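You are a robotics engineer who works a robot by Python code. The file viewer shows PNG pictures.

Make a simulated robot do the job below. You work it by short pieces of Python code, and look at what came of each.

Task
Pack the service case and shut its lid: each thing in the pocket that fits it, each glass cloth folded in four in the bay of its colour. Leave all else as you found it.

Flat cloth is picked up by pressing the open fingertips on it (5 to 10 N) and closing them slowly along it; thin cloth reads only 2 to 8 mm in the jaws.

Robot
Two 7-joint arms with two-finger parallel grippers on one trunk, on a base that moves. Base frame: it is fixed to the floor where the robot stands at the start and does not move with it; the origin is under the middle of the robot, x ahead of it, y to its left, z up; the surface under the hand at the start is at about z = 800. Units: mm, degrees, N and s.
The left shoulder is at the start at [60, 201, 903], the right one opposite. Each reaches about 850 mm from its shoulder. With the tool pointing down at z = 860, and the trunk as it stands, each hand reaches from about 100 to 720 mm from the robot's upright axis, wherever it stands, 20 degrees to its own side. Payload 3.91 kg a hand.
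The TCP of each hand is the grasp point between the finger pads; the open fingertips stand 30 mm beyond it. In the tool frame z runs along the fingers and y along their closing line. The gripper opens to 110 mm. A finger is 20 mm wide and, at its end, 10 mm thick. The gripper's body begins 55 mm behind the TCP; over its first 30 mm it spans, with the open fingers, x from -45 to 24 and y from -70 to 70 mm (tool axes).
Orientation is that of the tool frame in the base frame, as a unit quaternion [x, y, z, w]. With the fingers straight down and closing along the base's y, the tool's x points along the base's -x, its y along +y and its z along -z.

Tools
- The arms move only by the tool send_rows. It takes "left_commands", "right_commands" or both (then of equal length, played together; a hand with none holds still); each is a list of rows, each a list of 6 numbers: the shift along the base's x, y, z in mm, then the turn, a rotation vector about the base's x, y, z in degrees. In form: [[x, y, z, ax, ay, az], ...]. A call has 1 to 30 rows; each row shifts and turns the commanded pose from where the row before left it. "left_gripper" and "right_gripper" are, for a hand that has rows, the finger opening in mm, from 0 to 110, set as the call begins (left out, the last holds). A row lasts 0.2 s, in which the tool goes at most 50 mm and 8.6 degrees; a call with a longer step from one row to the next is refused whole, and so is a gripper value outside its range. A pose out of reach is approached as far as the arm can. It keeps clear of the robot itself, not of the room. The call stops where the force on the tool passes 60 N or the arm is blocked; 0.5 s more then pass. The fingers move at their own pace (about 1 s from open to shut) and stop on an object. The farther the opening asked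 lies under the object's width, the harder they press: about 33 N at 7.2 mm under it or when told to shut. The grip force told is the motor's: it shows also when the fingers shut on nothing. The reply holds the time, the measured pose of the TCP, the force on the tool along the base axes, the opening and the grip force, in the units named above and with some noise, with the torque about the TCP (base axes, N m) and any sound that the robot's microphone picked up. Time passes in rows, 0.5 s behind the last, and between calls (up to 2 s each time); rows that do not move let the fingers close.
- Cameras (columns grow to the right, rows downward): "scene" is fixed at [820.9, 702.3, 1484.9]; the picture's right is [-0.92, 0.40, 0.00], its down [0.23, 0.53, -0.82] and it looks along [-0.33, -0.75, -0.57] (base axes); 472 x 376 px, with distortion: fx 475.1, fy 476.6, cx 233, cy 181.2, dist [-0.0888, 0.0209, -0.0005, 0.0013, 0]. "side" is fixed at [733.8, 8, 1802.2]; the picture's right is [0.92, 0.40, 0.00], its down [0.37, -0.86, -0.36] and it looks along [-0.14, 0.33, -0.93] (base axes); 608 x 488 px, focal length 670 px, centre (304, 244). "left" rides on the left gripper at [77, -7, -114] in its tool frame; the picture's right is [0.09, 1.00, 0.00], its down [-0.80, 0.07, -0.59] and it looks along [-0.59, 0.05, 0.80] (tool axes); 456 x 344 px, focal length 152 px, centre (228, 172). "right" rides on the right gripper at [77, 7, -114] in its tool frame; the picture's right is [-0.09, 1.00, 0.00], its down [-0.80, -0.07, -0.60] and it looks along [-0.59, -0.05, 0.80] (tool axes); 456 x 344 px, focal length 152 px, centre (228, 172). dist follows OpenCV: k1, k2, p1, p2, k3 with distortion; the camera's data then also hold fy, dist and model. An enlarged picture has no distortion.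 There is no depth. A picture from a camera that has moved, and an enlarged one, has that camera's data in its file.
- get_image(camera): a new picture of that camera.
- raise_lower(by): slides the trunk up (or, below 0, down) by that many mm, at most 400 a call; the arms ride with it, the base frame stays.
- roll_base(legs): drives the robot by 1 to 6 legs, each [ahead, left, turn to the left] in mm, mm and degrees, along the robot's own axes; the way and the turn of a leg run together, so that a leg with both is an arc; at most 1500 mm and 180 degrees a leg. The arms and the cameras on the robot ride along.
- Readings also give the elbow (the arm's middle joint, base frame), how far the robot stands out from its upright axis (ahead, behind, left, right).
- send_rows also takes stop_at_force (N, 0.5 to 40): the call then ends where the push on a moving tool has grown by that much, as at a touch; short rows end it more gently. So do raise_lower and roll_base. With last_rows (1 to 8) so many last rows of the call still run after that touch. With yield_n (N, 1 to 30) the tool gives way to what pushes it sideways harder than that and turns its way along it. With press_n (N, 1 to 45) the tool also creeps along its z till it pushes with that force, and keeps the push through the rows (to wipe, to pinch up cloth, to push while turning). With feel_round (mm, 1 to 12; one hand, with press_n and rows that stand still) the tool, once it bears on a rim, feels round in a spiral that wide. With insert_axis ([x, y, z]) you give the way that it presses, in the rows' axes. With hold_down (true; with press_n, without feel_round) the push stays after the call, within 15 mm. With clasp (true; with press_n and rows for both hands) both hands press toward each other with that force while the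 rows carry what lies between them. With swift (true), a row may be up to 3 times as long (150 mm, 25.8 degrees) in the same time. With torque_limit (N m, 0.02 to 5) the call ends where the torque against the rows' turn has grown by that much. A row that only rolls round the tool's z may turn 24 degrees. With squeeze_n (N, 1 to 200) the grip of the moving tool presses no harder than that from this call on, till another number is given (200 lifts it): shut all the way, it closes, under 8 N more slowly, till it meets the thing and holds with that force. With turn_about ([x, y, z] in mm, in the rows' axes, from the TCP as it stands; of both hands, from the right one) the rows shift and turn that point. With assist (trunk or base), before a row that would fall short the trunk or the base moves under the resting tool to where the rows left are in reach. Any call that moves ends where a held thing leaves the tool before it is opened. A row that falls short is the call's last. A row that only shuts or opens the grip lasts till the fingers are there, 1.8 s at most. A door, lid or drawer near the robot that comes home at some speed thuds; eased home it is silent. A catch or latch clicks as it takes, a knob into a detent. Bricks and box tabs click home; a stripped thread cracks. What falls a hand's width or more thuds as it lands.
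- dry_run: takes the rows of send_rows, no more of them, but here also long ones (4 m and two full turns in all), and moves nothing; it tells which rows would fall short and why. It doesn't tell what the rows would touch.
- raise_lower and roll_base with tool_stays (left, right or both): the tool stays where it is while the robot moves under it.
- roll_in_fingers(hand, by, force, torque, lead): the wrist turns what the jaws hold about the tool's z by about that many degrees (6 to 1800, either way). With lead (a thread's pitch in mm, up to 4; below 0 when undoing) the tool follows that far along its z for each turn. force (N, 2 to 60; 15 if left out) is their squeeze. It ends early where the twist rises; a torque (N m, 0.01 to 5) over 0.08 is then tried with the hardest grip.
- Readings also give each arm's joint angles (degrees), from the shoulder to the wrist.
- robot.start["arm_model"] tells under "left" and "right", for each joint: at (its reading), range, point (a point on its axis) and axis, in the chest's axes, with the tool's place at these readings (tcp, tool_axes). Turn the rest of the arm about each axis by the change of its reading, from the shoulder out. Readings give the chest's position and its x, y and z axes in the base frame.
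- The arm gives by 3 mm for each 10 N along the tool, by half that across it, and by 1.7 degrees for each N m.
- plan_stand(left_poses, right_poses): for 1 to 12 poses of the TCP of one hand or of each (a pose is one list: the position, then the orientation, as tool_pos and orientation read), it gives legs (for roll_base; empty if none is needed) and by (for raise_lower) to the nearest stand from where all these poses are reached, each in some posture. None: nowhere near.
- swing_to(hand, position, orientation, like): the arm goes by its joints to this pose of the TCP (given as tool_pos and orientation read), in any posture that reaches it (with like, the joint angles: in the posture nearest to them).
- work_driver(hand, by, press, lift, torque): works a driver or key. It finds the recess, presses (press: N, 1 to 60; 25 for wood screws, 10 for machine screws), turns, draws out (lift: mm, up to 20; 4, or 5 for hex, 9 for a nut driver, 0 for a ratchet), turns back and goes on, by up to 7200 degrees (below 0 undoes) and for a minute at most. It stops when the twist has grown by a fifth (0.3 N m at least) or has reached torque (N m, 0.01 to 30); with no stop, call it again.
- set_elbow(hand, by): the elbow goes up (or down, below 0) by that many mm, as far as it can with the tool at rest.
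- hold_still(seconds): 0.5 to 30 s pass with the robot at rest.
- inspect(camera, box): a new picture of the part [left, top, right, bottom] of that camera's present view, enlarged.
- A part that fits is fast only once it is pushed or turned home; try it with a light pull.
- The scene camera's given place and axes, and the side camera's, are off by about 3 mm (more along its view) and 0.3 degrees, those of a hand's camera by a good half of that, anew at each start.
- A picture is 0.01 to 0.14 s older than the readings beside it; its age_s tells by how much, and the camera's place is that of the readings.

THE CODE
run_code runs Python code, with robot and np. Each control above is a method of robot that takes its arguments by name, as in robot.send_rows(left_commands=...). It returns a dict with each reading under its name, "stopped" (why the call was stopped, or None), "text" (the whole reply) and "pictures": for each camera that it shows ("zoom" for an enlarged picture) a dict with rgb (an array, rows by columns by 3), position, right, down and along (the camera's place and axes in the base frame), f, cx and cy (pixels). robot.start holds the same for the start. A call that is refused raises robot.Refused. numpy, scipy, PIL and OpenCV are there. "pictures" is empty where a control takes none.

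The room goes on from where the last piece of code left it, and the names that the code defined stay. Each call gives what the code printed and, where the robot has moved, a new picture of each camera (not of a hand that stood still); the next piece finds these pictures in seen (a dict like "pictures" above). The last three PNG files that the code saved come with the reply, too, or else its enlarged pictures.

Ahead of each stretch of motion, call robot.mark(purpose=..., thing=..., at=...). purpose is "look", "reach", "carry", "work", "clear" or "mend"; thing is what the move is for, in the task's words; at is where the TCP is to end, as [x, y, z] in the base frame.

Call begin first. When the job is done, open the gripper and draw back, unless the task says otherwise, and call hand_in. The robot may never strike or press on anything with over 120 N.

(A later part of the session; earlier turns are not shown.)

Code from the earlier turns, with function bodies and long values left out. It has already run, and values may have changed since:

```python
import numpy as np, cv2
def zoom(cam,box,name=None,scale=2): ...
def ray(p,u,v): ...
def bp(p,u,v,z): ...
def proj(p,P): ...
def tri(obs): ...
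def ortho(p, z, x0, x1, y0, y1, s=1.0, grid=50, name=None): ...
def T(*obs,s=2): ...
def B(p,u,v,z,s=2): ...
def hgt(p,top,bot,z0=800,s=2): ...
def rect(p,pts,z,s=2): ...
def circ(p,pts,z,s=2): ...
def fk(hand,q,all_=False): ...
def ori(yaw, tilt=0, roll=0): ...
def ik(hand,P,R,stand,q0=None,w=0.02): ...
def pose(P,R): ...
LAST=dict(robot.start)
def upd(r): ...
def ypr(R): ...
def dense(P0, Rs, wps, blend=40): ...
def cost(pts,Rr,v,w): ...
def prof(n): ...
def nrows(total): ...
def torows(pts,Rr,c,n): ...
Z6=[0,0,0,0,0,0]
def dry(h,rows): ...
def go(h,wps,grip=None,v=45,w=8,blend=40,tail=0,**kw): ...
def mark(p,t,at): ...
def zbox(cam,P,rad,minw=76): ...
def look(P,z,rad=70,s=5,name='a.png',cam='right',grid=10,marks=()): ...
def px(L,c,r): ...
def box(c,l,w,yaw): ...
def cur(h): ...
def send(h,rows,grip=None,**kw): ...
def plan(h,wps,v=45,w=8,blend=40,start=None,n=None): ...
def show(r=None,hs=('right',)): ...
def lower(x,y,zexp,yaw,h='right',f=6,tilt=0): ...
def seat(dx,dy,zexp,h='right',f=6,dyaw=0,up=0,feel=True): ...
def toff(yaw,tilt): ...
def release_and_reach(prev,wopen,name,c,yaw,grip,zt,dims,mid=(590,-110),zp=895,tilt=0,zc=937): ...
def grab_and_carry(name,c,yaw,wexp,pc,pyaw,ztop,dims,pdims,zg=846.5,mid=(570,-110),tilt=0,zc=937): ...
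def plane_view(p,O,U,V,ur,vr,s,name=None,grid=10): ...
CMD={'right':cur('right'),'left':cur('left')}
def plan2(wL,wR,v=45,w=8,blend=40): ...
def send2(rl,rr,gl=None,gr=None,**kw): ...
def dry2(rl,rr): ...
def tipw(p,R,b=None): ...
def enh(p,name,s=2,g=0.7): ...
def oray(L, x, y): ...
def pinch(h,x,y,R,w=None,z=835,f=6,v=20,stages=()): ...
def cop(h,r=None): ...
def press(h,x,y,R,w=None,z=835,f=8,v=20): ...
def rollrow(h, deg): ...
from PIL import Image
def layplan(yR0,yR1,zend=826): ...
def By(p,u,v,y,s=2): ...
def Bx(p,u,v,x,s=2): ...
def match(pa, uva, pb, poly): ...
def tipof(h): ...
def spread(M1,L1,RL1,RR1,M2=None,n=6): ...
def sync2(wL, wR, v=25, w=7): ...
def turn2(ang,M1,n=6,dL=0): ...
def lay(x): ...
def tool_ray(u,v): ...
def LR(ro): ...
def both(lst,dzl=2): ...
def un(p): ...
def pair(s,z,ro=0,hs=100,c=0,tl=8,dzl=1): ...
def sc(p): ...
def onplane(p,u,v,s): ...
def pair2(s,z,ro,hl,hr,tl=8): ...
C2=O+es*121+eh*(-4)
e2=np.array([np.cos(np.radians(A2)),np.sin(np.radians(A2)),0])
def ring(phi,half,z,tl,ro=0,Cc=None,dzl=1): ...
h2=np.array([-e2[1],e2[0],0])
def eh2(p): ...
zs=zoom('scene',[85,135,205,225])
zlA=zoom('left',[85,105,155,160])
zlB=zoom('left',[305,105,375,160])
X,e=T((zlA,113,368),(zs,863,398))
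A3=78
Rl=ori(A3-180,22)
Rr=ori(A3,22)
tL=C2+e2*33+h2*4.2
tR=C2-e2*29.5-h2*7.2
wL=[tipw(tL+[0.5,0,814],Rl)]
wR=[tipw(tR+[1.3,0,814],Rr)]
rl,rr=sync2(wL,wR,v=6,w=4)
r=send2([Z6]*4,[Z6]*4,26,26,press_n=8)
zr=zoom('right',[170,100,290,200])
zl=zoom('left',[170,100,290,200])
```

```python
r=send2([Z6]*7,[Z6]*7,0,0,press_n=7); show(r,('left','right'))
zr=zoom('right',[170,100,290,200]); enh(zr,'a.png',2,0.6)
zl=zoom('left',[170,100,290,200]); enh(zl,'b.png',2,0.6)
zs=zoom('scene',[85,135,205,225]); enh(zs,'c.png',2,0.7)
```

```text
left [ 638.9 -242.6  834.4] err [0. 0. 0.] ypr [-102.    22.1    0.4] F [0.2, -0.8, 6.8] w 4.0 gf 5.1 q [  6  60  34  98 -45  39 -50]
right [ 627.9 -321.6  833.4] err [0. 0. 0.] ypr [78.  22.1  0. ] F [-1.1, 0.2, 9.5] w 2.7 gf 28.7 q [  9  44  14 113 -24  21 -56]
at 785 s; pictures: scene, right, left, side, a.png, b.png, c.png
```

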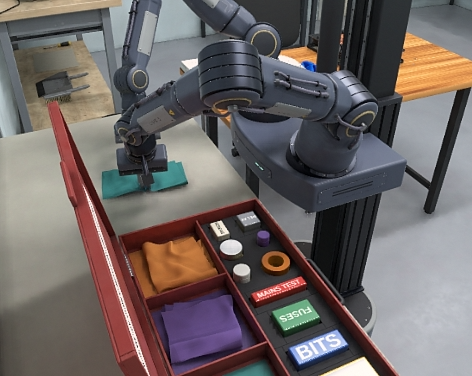

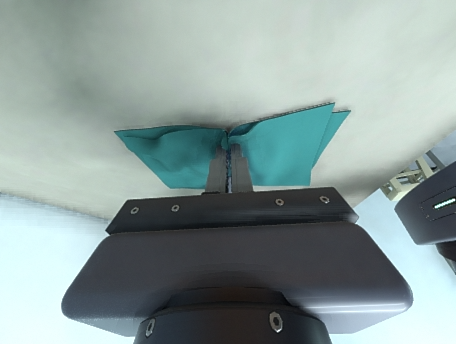

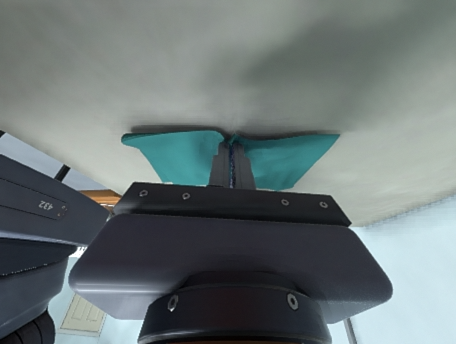

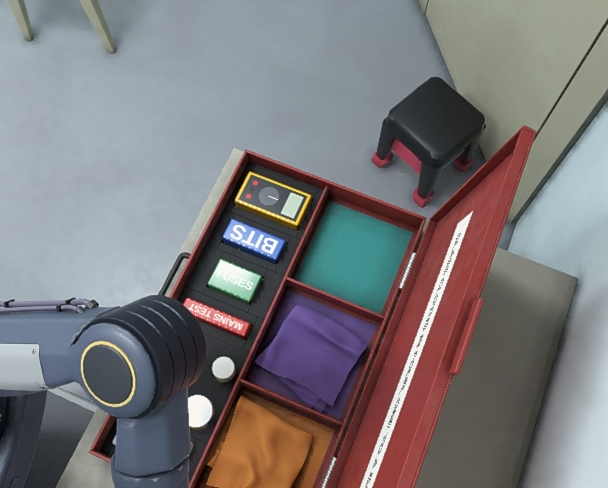

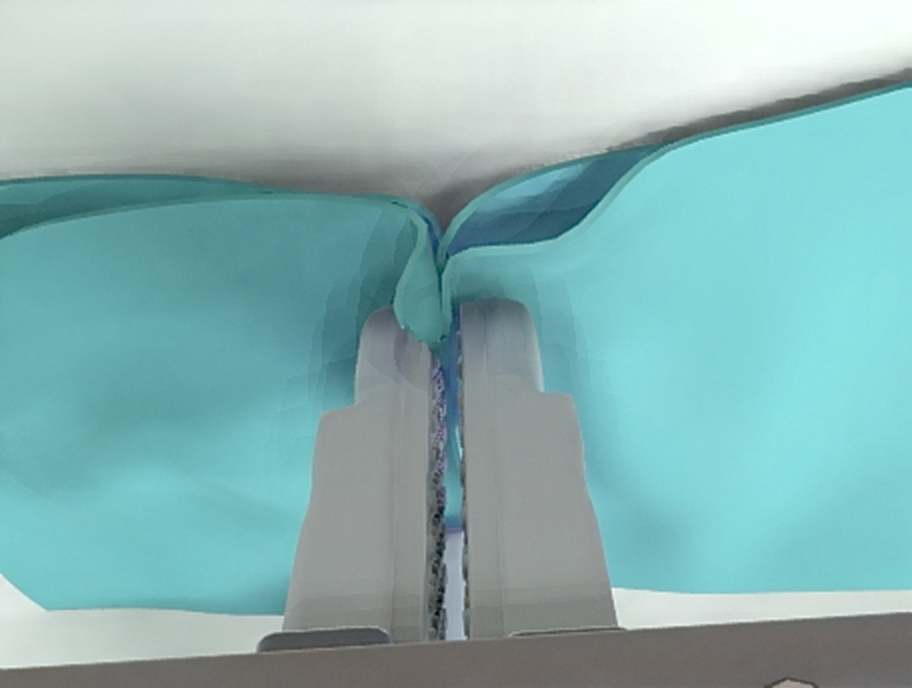

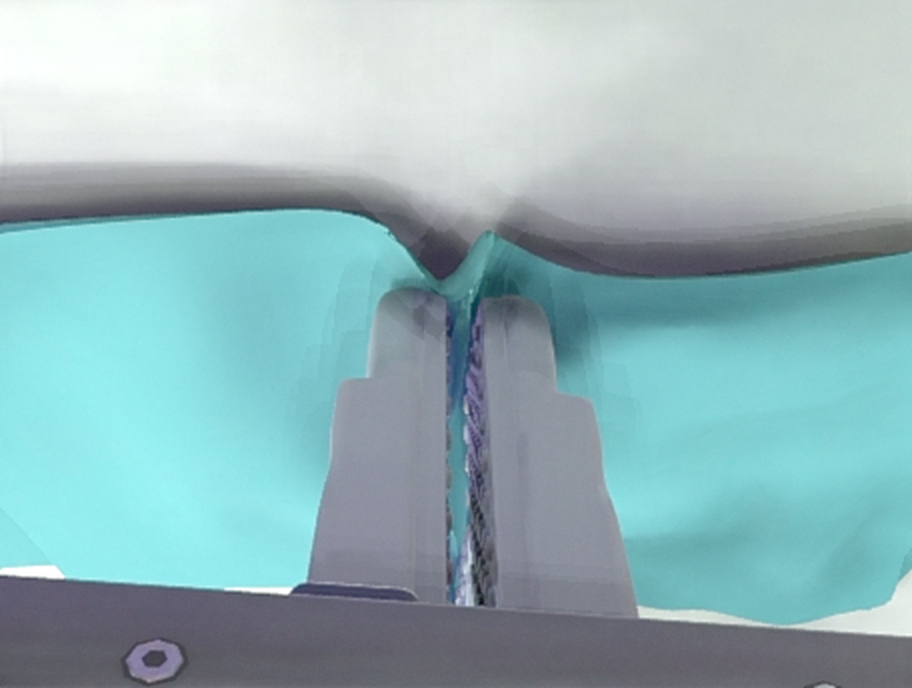

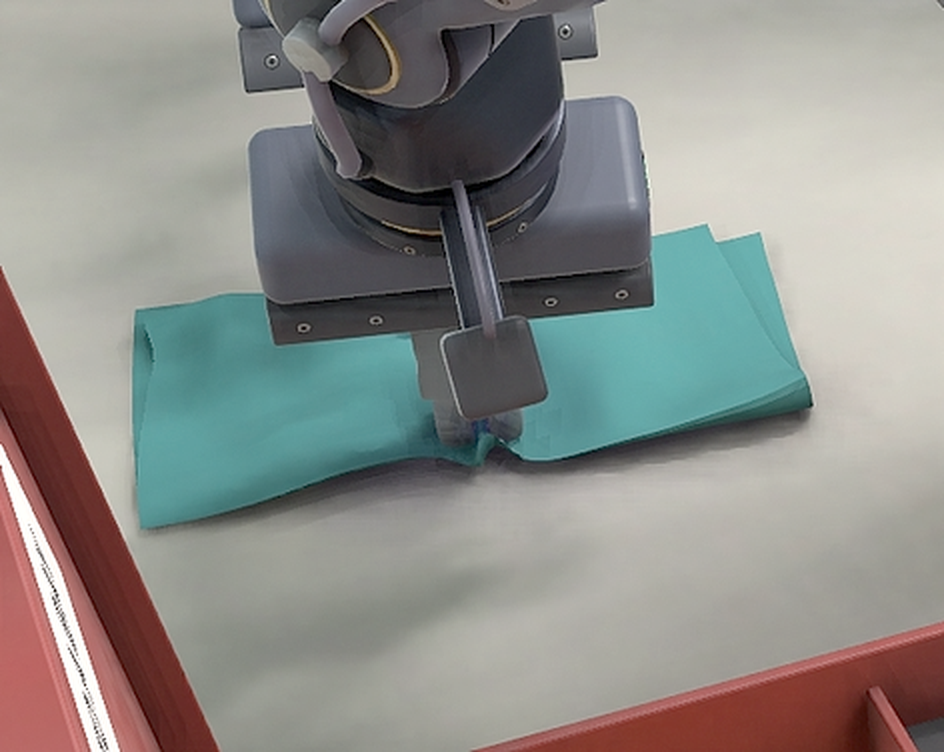

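```python
a,b=tipof('left'),tipof('right'); print(a,b,np.linalg.norm(a-b))
mark('work','teal glass cloth',[a[0],a[1]+11,880])
rl,rr=sync2([tipw([a[0],a[1],852],Rl)],[tipw([b[0]+1,b[1],852],Rr)],v=8)
r=send2(rl,rr); show(r,('left','right'))
zr=zoom('right',[140,80,330,210]); enh(zr,'a.png',2,0.6)
zl=zoom('left',[140,80,330,210]); enh(zl,'b.png',2,0.6)
zs=zoom('scene',[85,125,205,215]); enh(zs,'c.png',2,0.7)
```

```text
[ 636.71421375 -253.70822121  806.61385637] [ 630.2004861  -310.54504089  805.57594237] 57.218266180689696
left [ 638.5 -244.1  875. ] err [-0.6 -1.4 -4.9] ypr [-102.1   22.    -0.2] F [0.0, 0.2, 0.4] w 2.0 gf 32.0 q [  6  56  37  98 -41  44 -51]
right [ 627.6 -320.   877.5] err [-1.3  1.5 -2.3] ypr [78.1 21.9  0.2] F [0.4, 0.4, -0.1] w 2.6 gf 27.8 q [ 10  38  18 113 -21  28 -56]
at 787 s; pictures: scene, right, left, side, a.png, b.png, c.png
```

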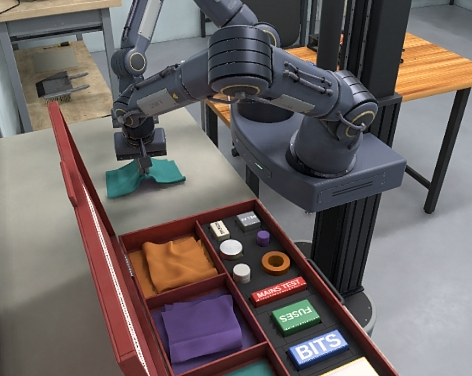

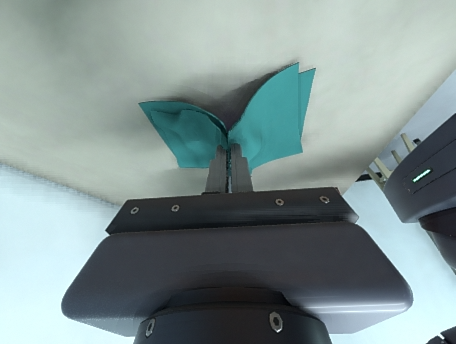

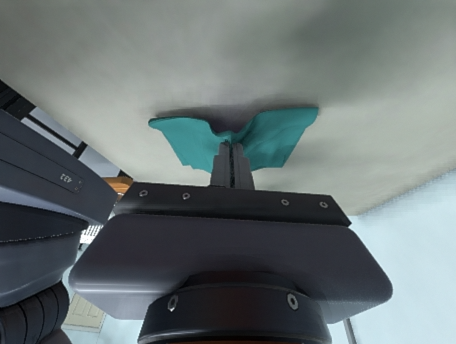

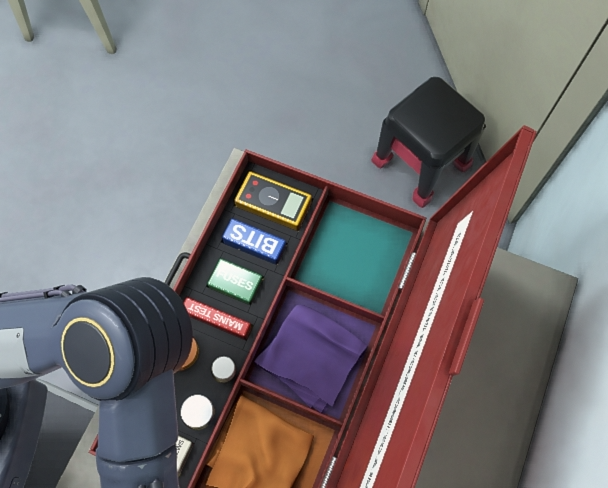

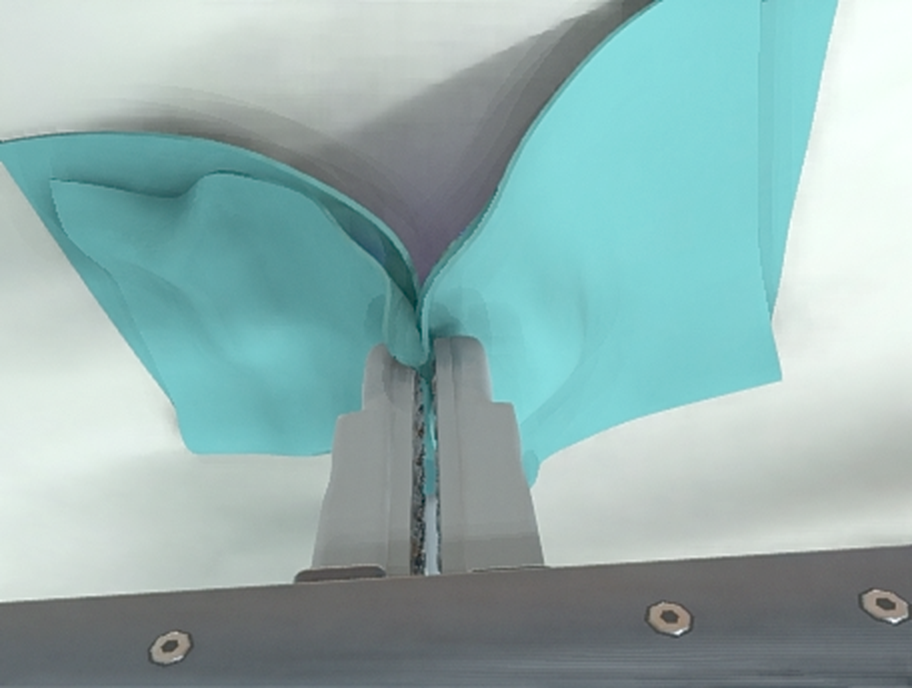

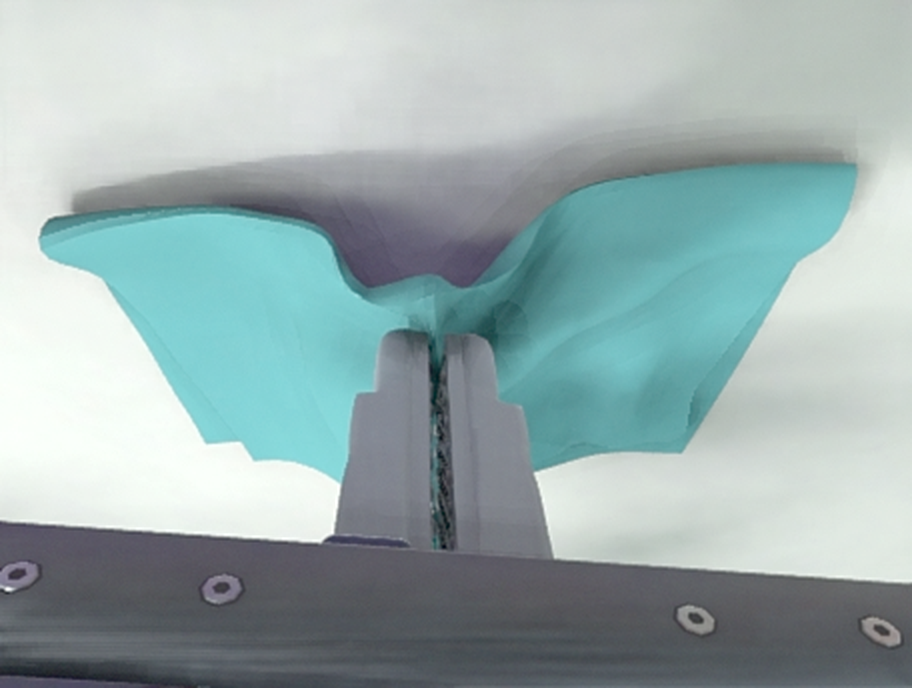

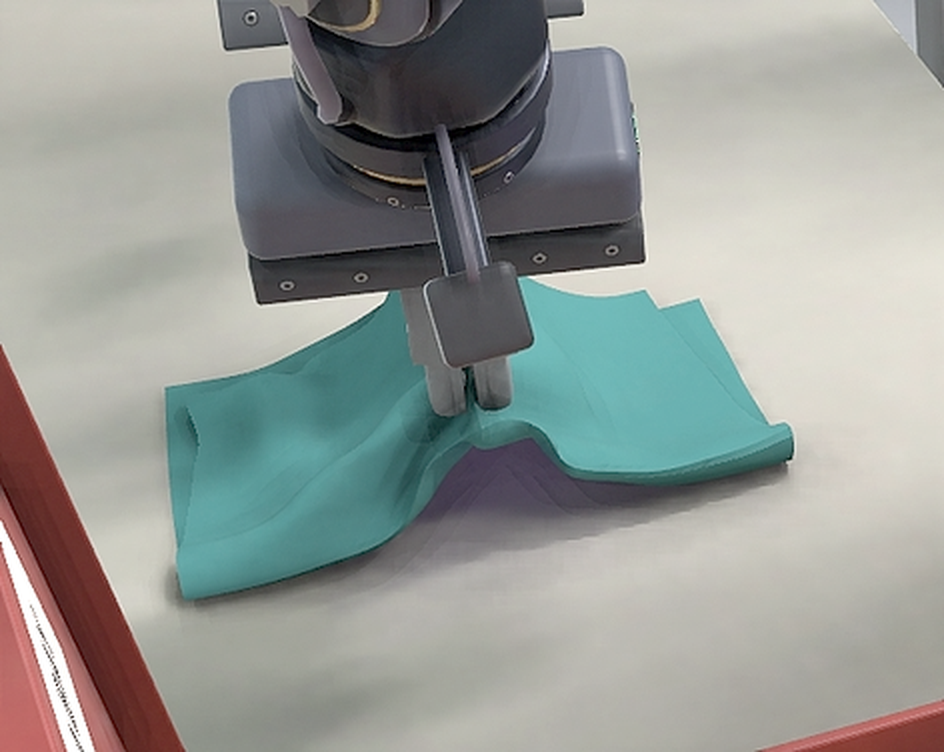

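```python
a,b=tipof('left'),tipof('right'); M=(a+b)/2; HALF=np.linalg.norm(a-b)/2+0.5; print(M,HALF)
def duo(M,z,A=90,ro=0,dzl=2): 
    l,r_=ring(A,HALF,z,22,ro,np.array([M[0],M[1],0.]),dzl); return l,r_
seq=[duo(M,900,83.5),duo(M,945,85),duo([M[0]-15,M[1]+10],975,90)]
rl,rr=sync2([s[0] for s in seq],[s[1] for s in seq],v=14)
mark('work','teal glass cloth',seq[-1][0][0])
r=send2(rl,rr); show(r,('left','right'))
zr=zoom('right',[150,55,310,195]); enh(zr,'a.png',2,0.6)
zl=zoom('left',[150,55,310,195]); enh(zl,'b.png',2,0.6)
zs=zoom('scene',[100,105,200,195]); enh(zs,'c.png',2,0.7)
```

```text
[ 633.9571052  -282.12867537  852.00012937] 29.05142143358958
left [ 618.1 -232.4 1002.1] err [-0.8 -0.5 -2.7] ypr [-90.2  22.   -0.5] F [-0.3, -1.0, 0.1] w 2.0 gf 32.9 q [  5  38  43 101 -29  52 -40]
right [ 619.1 -311.5 1000.4] err [ 0.2  0.9 -2.4] ypr [90.2 22.1  0.3] F [-0.2, 0.5, -0.2] w 2.6 gf 27.8 q [ 12  25  30 106 -13  52 -66]
at 790 s; pictures: scene, right, left, side, a.png, b.png, c.png
```

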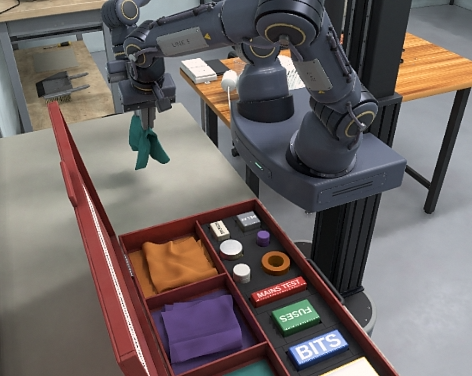

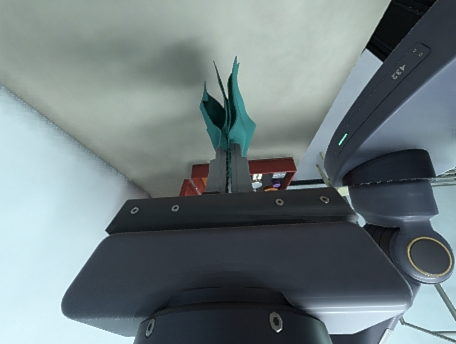

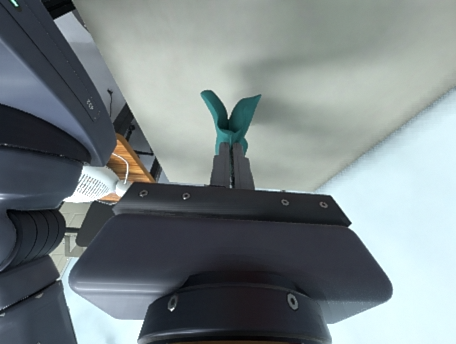

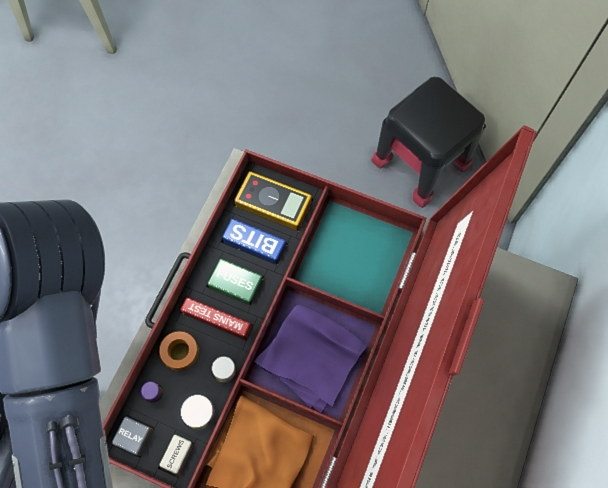

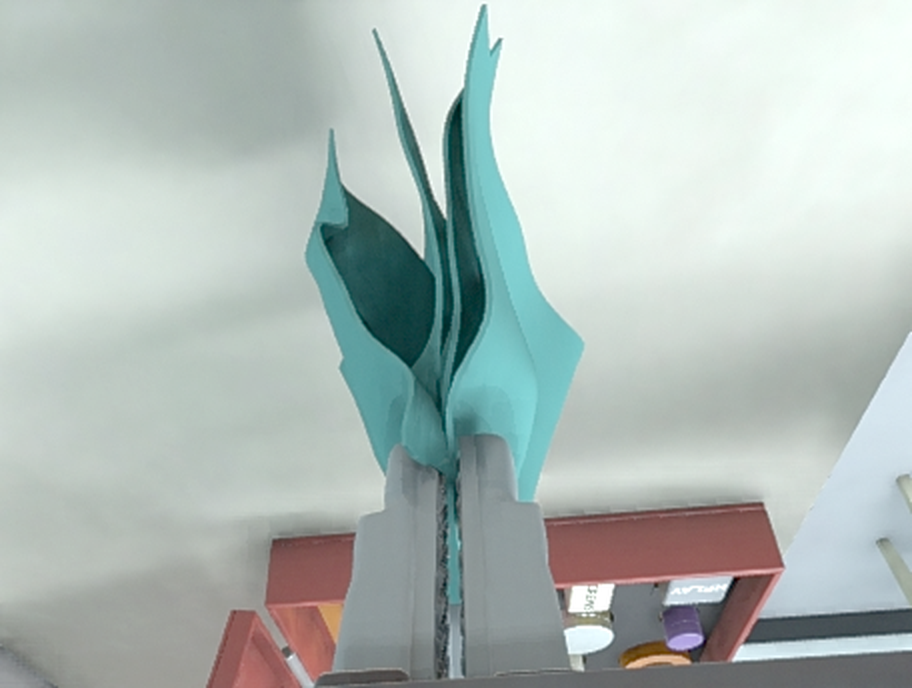

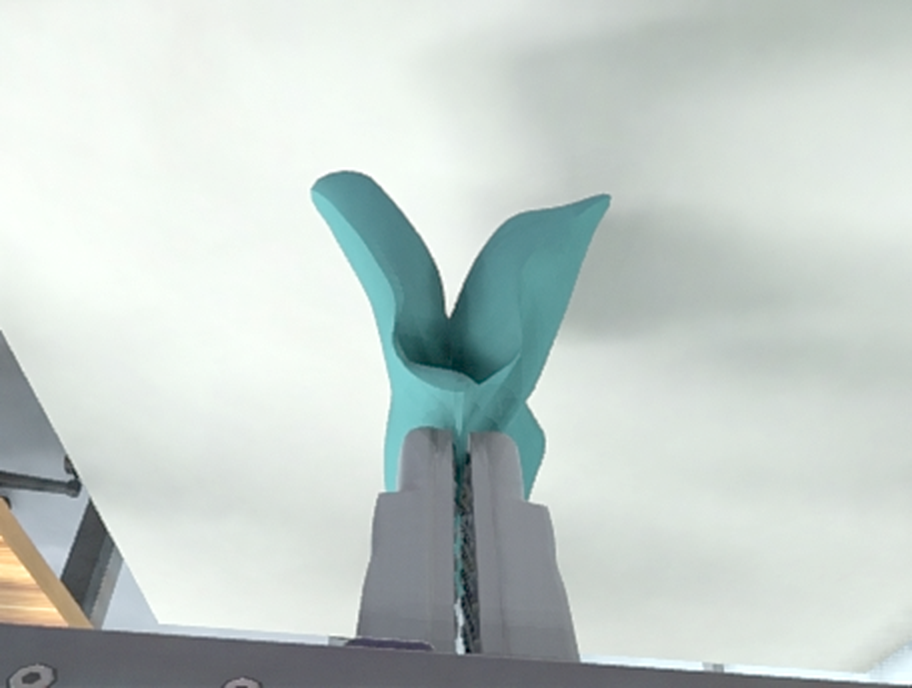

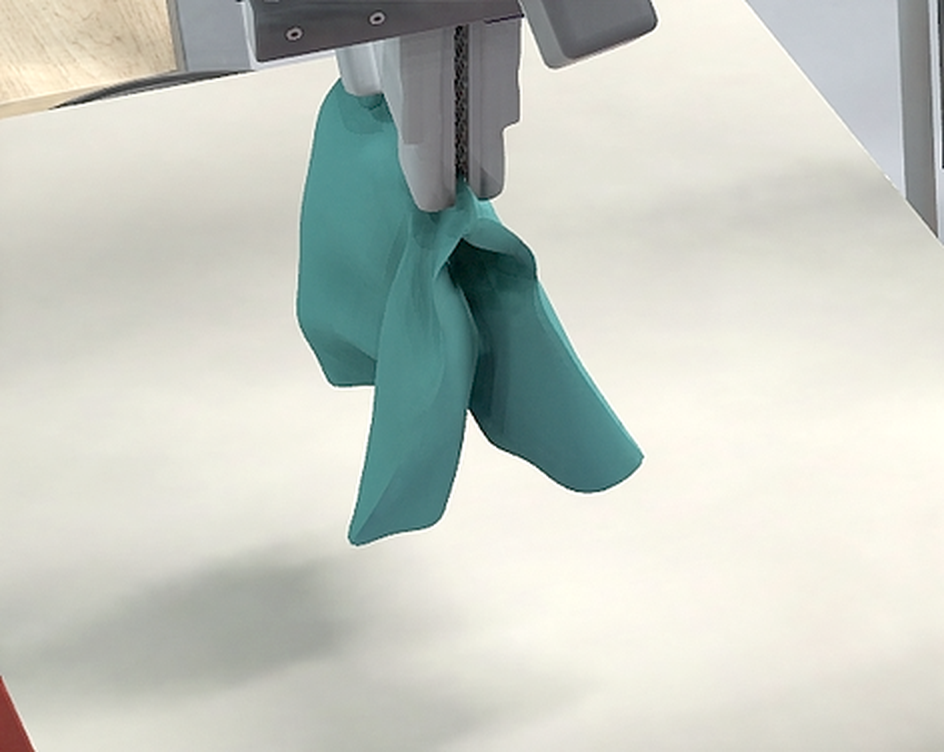

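```python
print('+x crease end',T((zs,352,543),(zl,610,197)),'-x crease end',T((zs,643,458),(zl,312,190)))
print('outer corner',match(zr,(331,128),zs,[(298,315),(330,383),(372,386)]))
for uv in ((375,29),(484,5),(501,38)): print(uv,[By(zr,*uv,y) for y in (-345,-335,-325)])
print(LAST['text'])
z1=zoom('scene',[250,200,472,376]); enh(z1,'a.png',2,0.6)
```

```text
+x crease end (array([ 659.7, -241.2,  867.3]), [array([-3.8, -1.5]), array([-2.7, -2.9])]) -x crease end (array([ 571.7, -248.9,  867.3]), [array([-4. ,  0.5]), array([-3.9, -1.2])])
outer corner (np.float64(0.3), array([ 644. , -321.9,  872.1]), array([327., 377.]))
(375, 29) [array([ 628.4, -345. ,  876. ]), array([ 630.4, -335. ,  851.1]), array([ 632.3, -325. ,  826.3])]
(484, 5) [array([ 602.5, -345. ,  869.6]), array([ 601.2, -335. ,  844. ]), array([ 599.9, -325. ,  818.4])]
(501, 38) [array([ 599.7, -345. ,  886.7]), array([ 598.1, -335. ,  863.2]), array([ 596.5, -325. ,  839.7])]
clock: 789.3
left_tool_pos: [619.0, -231.4, 998.2]
left_orientation: [0.695, 0.694, -0.136, 0.131]
left_force: [-0.3, -1.0, 0.1]
left_moment: [-0.02, 0.04, -0.06]
left_gripper_width: 2.0
left_grasp_force: 32.9
left_joint angles: [5.4, 37.6, 42.9, 101.4, -29.4, 52.4, -40.3]
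left_elbow: [457.7, 90.7, 1300.4]
right_tool_pos: [620.3, -313.7, 1001.3]
right_orientation: [0.696, -0.692, -0.136, -0.135]
right_force: [-0.2, 0.5, -0.2]
right_moment: [0.02, 0.01, -0.01]
right_gripper_width: 2.6
right_grasp_force: 27.8
right_joint angles: [11.7, 25.1, 29.9, 106.3, -13.1, 51.9, -66.4]
right_elbow: [391.4, -554.4, 1331.5]
left joints allow a turn about the tool's z of: [160.0, -280.0]
right joints allow a turn about the tool's z of: [300.0, -150.0]
trunk travel left (down, up): [-499.0, 91.0]
robot x, y, heading: [192.3, -222.5, -0.3]
stands out: [482.0, 287.0, 386.0, 408.0]
chest position: [194.9, -220.0, 1053.7]
chest axes: [[1.0, -0.0019, -0.0019], [0.0019, 1.0, 0.0002], [0.0019, -0.0002, 1.0]]
at 790 s; pictures: a.png
```

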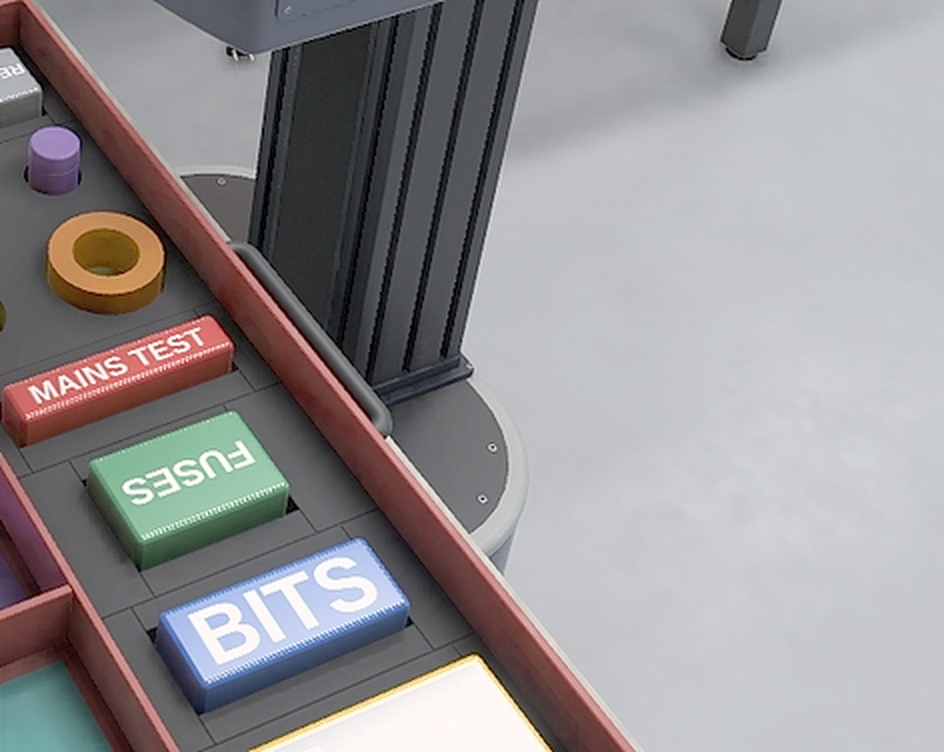

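```python
for uv in ((527,490),(505,545),(470,378),(215,168)):
    print(uv,[B(z1,*uv,z) for z in (100,200)])
ps=robot.get_image(camera='side')['pictures']['side']
print([ (k,robot.start[k]) for k in robot.start if 'stand' in k])
print(robot.start['text'][-900:])
Image.fromarray(robot.start['pictures']['side']['rgb']).resize((1216,976)).save('a.png')
```

```text
(527, 490) [array([-106.1, -105.7,  100. ]), array([-39.2, -47.3, 200. ])]
(505, 545) [array([-52.4, -66.2, 100. ]), array([ 10.6, -10.7, 200. ])]
(470, 378) [array([-138.8, -231.6,  100. ]), array([ -69.5, -164.1,  200. ])]
(215, 168) [array([ -69.7, -577.6,  100. ]), array([  -5.4, -485.2,  200. ])]
[('stands out', [495.0, 287.0, 372.0, 298.0])]
clock: 0.0
left_tool_pos: [417.6, 303.1, 1142.8]
left_orientation: [0.0, 1.0, 0.0, 0.0]
left_force: [0.2, 0.6, -0.3]
left_moment: [0.03, -0.03, 0.01]
left_gripper_width: 110.1
left_grasp_force: 0.1
left_joint angles: [-8.3, 12.5, 1.7, 54.2, -22.3, 115.2, 0.7]
left_elbow: [130.5, 305.0, 1216.9]
right_tool_pos: [445.6, -17.8, 1116.3]
right_orientation: [0.0, 1.0, 0.0, -0.001]
right_force: [0.2, -0.4, -0.7]
right_moment: [0.01, 0.01, 0.01]
right_gripper_width: 110.1
right_grasp_force: 0.1
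right_joint angles: [-51.8, 35.6, -27.8, 46.8, -2.1, 110.2, 26.7]
right_elbow: [180.7, -148.0, 1213.4]
trunk travel left (down, up): [-347.0, 243.0]
robot x, y, heading: [-2.9, -2.8, -0.2]
stands out: [495.0, 287.0, 372.0, 298.0]
chest position: [1.3, 0.4, 902.3]
chest axes: [[1.0, 0.0, -0.0016], [0.0, 1.0, -0.0007], [0.0016, 0.0007, 1.0]]
at 790 s; pictures: a.png
```

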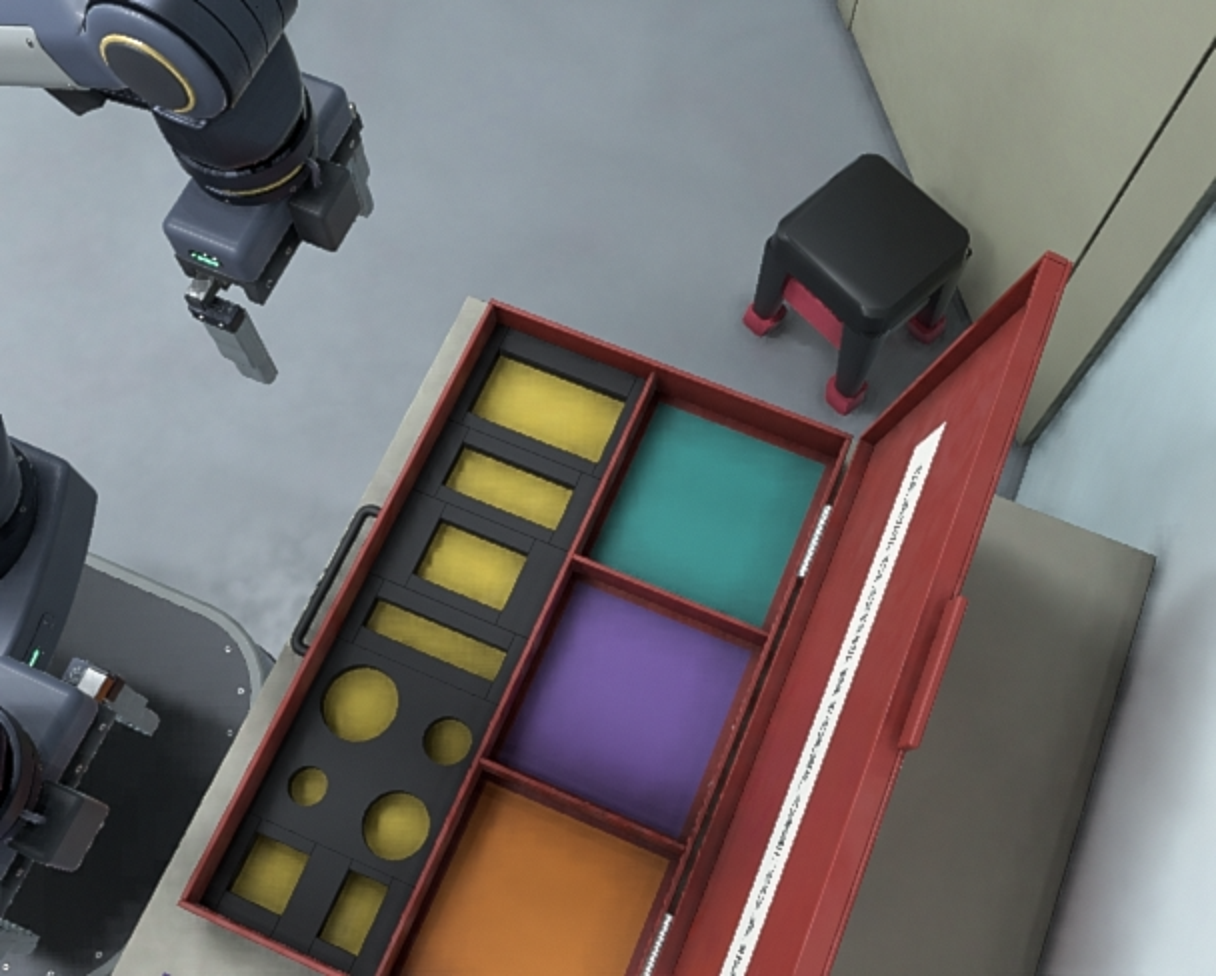

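```python
mark('carry','teal glass cloth',[696,417,861])
seq=[duo([590,-190],995),duo([545,-40],998),duo([540,10],996)]
rl,rr=sync2([s[0] for s in seq],[s[1] for s in seq],v=22)
ok=dry2(rl,rr); print(len(rl),ok)
if ok:
    r=send2(rl,rr); show(r,('left','right'))
    if not r['stopped'] and min(r['left_gripper_width'],r['right_gripper_width'])>1.2:
        r=upd(robot.roll_base(legs=[[-10,370,0]]))
        for h in ('left','right'): CMD[h]=cur(h)
        show(r,('left','right')); print(r['robot x, y, heading'] if 'robot x, y, heading' in r else r['text'])
zr=zoom('right',[150,45,310,185]); enh(zr,'a.png',2,0.6)
zl=zoom('left',[150,45,310,185]); enh(zl,'b.png',2,0.6)
```

```text
16 True
left [ 540.1   49.3 1021.2] err [ 0.1 -1.  -4.7] ypr [-90.1  21.8  -0.3] F [0.1, 0.2, 0.2] w 2.0 gf 33.5 q [  61    4   48  114   -2   64 -103]
right [ 539.7  -30.4 1021.8] err [-0.3 -0.1 -2. ] ypr [90.1 21.9  0.2] F [0.1, -1.1, 0.1] w 2.6 gf 27.9 q [-33  44  26  92 -22  48 -23]
left [ 527.8  413.6 1021.2] err [-0.9 -0.6 -0.1] ypr [-89.9  21.9  -0.5] F [0.4, -0.1, -0.4] w 2.0 gf 33.4 q [  61    4   48  114   -2   64 -103]
right [ 530.   334.2 1022.2] err [-0.1 -0.  -0. ] ypr [90.3 21.9  0.2] F [0.0, 0.4, -0.2] w 2.6 gf 27.8 q [-33  44  26  92 -22  48 -23]
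[184.4, 141.9, 0.3]
at 798 s; pictures: scene, right, left, side, a.png, b.png
```

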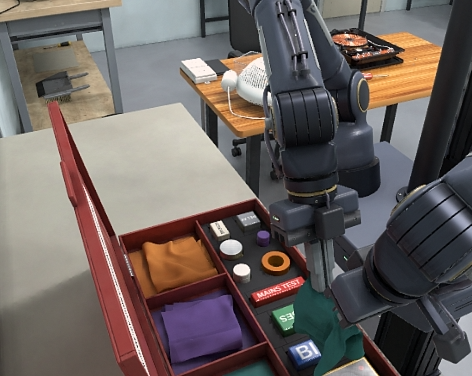

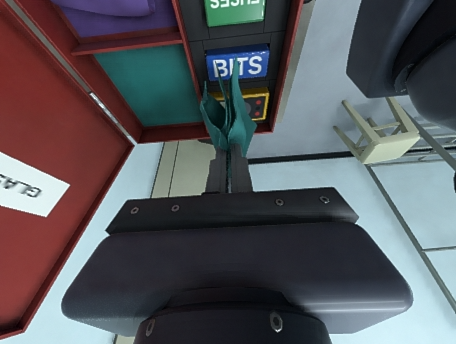

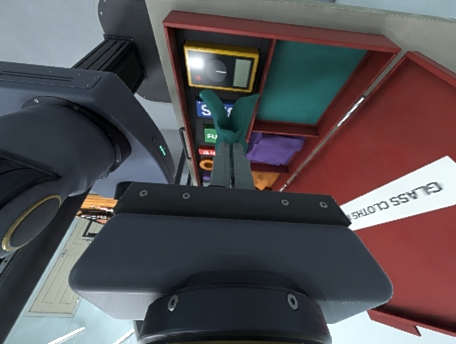

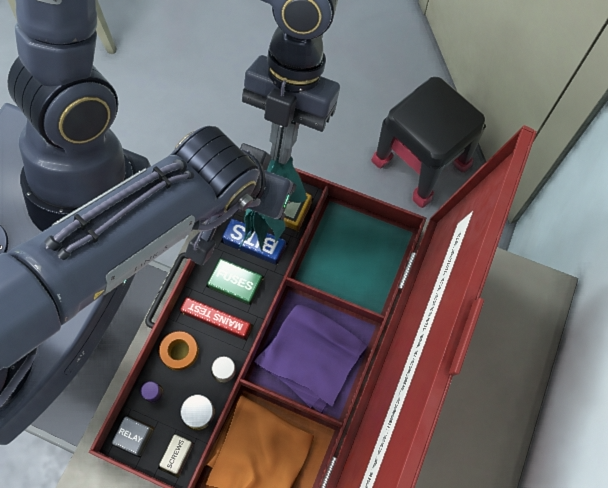

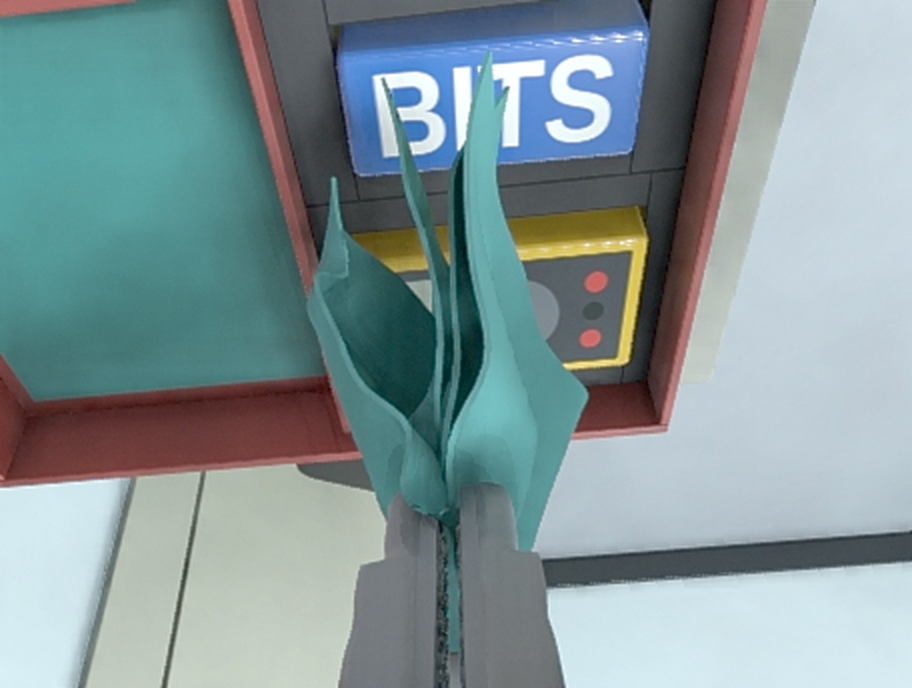

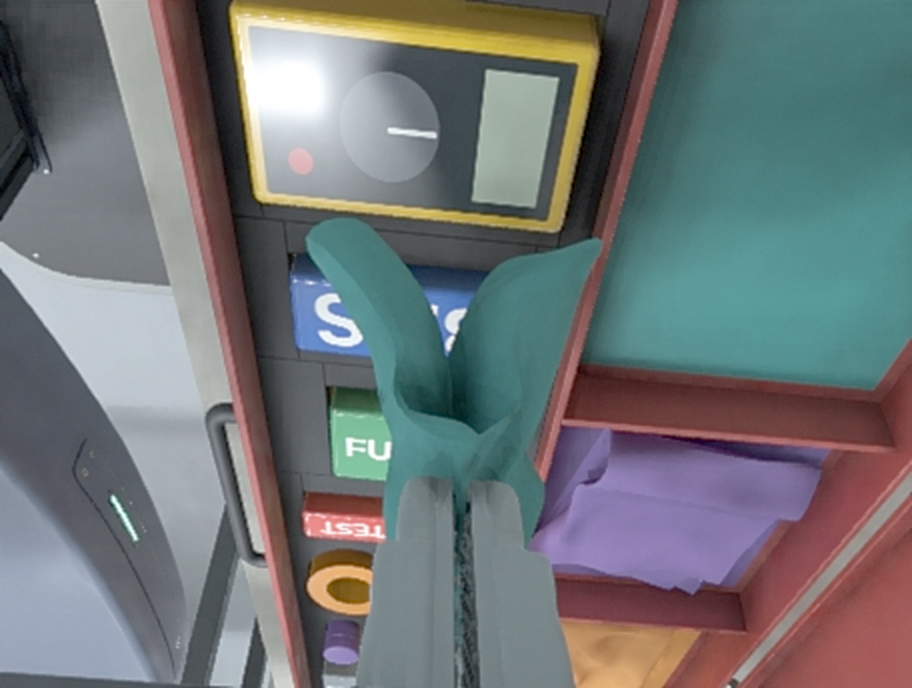

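```python
YC=380
seq=[duo([503,YC-2],982,dzl=1),duo([503,YC],966,dzl=1),duo([522,YC],951,dzl=1),duo([547,YC],938,dzl=1),duo([580,YC],926,dzl=1),duo([614,YC],914,dzl=1)]
seq2=[duo([648,YC],898,dzl=1),duo([680,YC],866,dzl=1),duo([697,YC],832,dzl=1)]
rl,rr=sync2([s[0] for s in seq+seq2],[s[1] for s in seq+seq2],v=14); ok=dry2(rl,rr); print(ok)
if ok:
    rl,rr=sync2([s[0] for s in seq],[s[1] for s in seq],v=13)
    r=send2(rl,rr); show(r,('left','right'))
    zr=zoom('right',[150,45,330,195]); enh(zr,'a.png',2,0.6)
    zl=zoom('left',[130,45,310,195]); enh(zl,'b.png',2,0.6)
    zs=zoom('side',[230,140,390,300]); enh(zs,'c.png',2,0.7)
```

```text
True
left [612.9 418.2 942.7] err [-1.1 -2.1 -0.1] ypr [-90.1  22.2  -0. ] F [-0.1, 0.4, -1.2] w 2.0 gf 32.8 q [ 47  28  39 103 -19  56 -91]
right [611.9 338.6 941.8] err [-2.1 -1.2 -0. ] ypr [89.8 22.3  0.2] F [0.0, -0.1, 0.3] w 2.6 gf 27.7 q [-27  58  23  82 -26  44 -31]
at 802 s; pictures: scene, right, left, side, a.png, b.png, c.png
```

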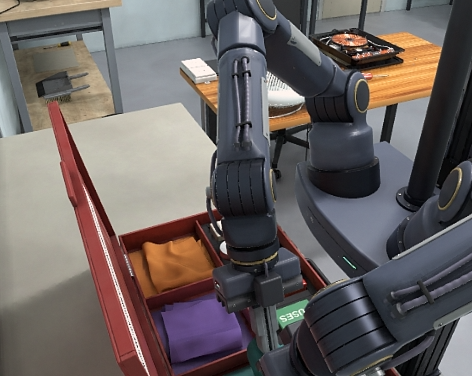

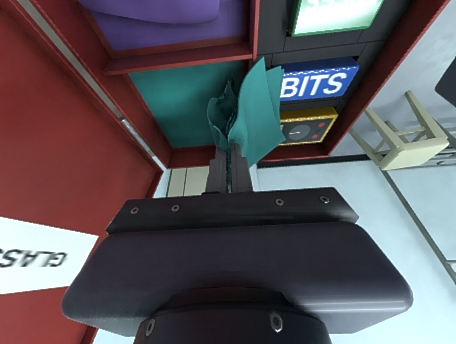

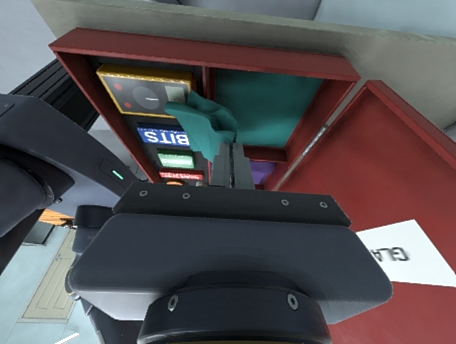

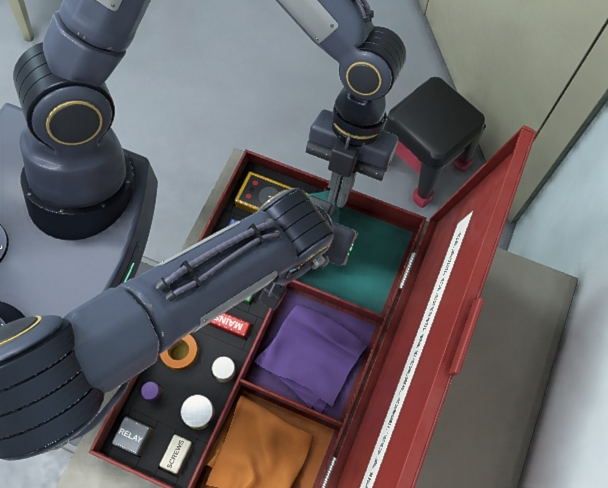

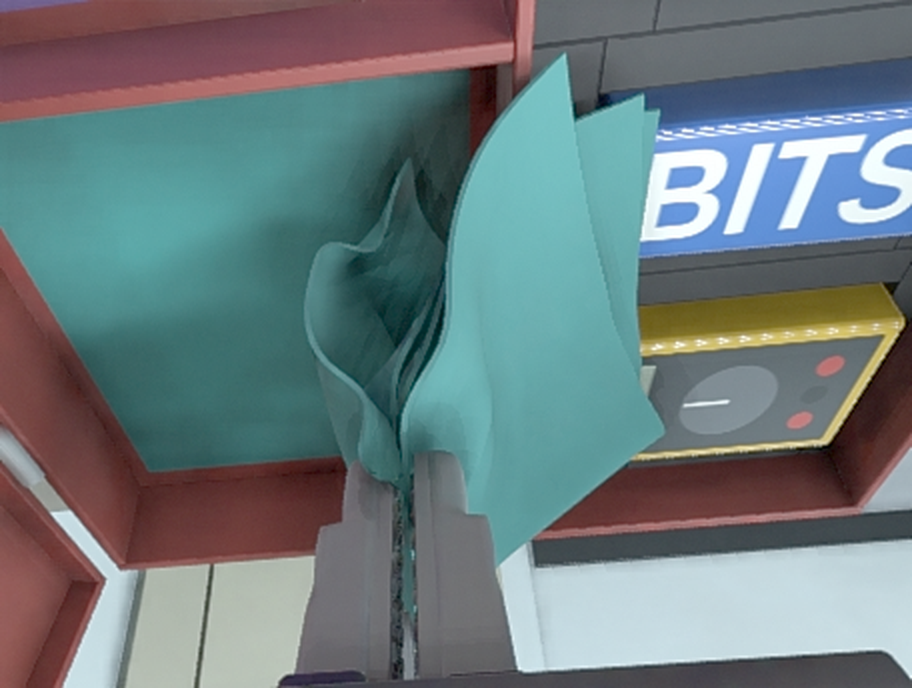

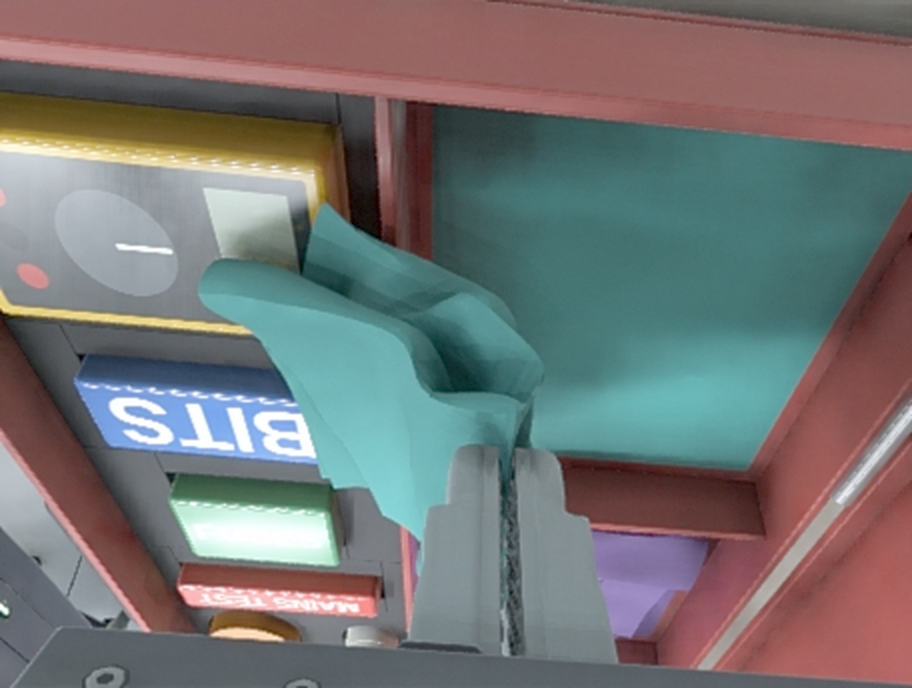

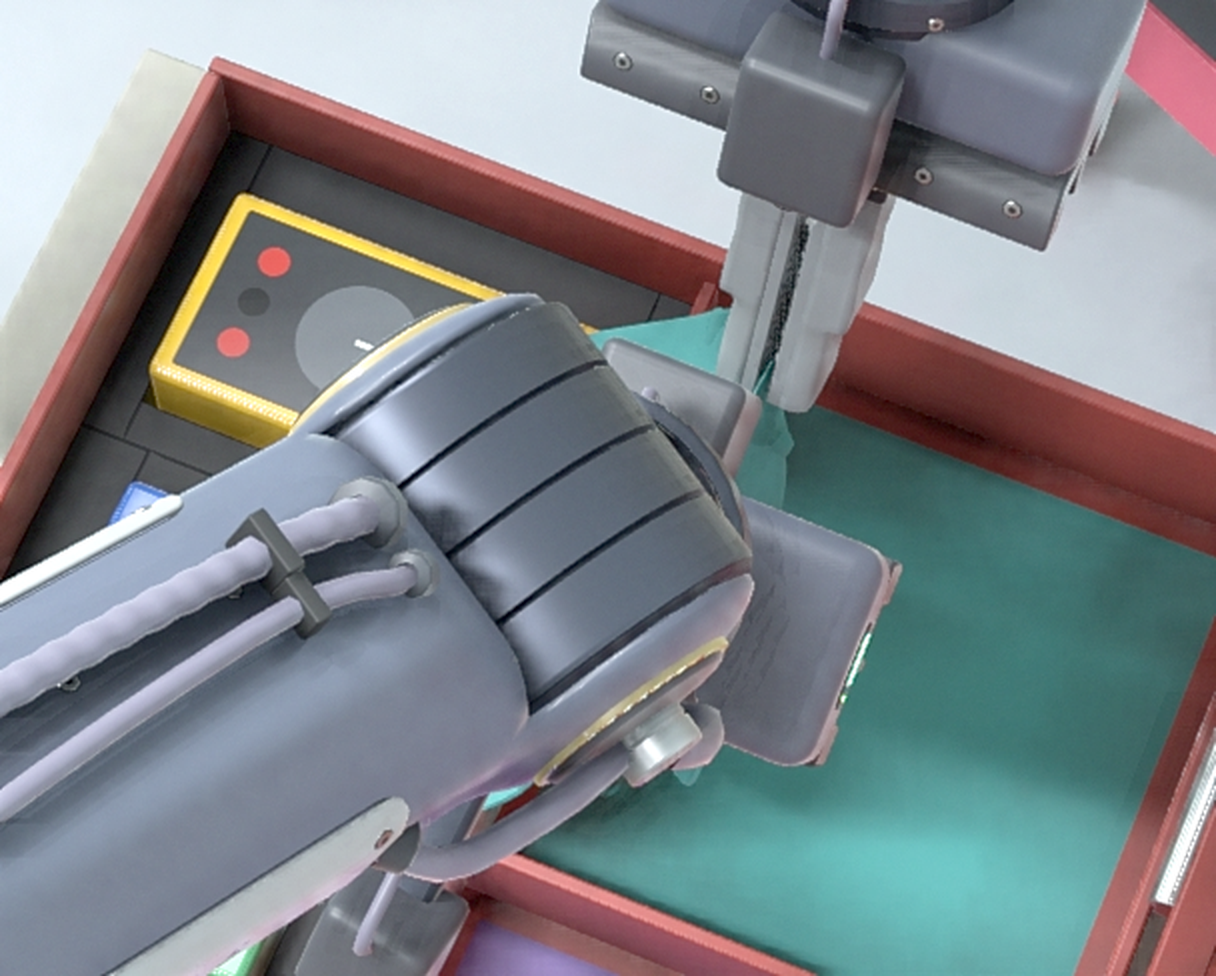

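```python
print('top corner',[B(zr,567,54,z) for z in (840,850,860)])
print('2nd',T((zr,643,93),(zl,333,488)),'bottom',[B(zr,409,157,z) for z in (812,822,832)])
print('crease ends',[B(zl,325,203,z) for z in (840,850)],T((zl,200,292),(zr,663,430)))
```

```text
top corner [array([567.9, 297.5, 840. ]), array([569.9, 293.4, 850. ]), array([572. , 289.3, 860. ])]
2nd (array([551.4, 306.4, 841. ]), [array([-3.8, -0.1]), array([-2. ,  0.3])]) bottom [array([604.1, 330.2, 812. ]), array([604.1, 325. , 822. ]), array([604.1, 319.9, 832. ])]
crease ends [array([564.5, 425.2, 840. ]), array([566.9, 431.2, 850. ])] (array([527.7, 404.5, 854.3]), [array([-4.4,  0.9]), array([-3.6, -0.8])])
at 802 s; pictures: none, as the robot has not moved
```

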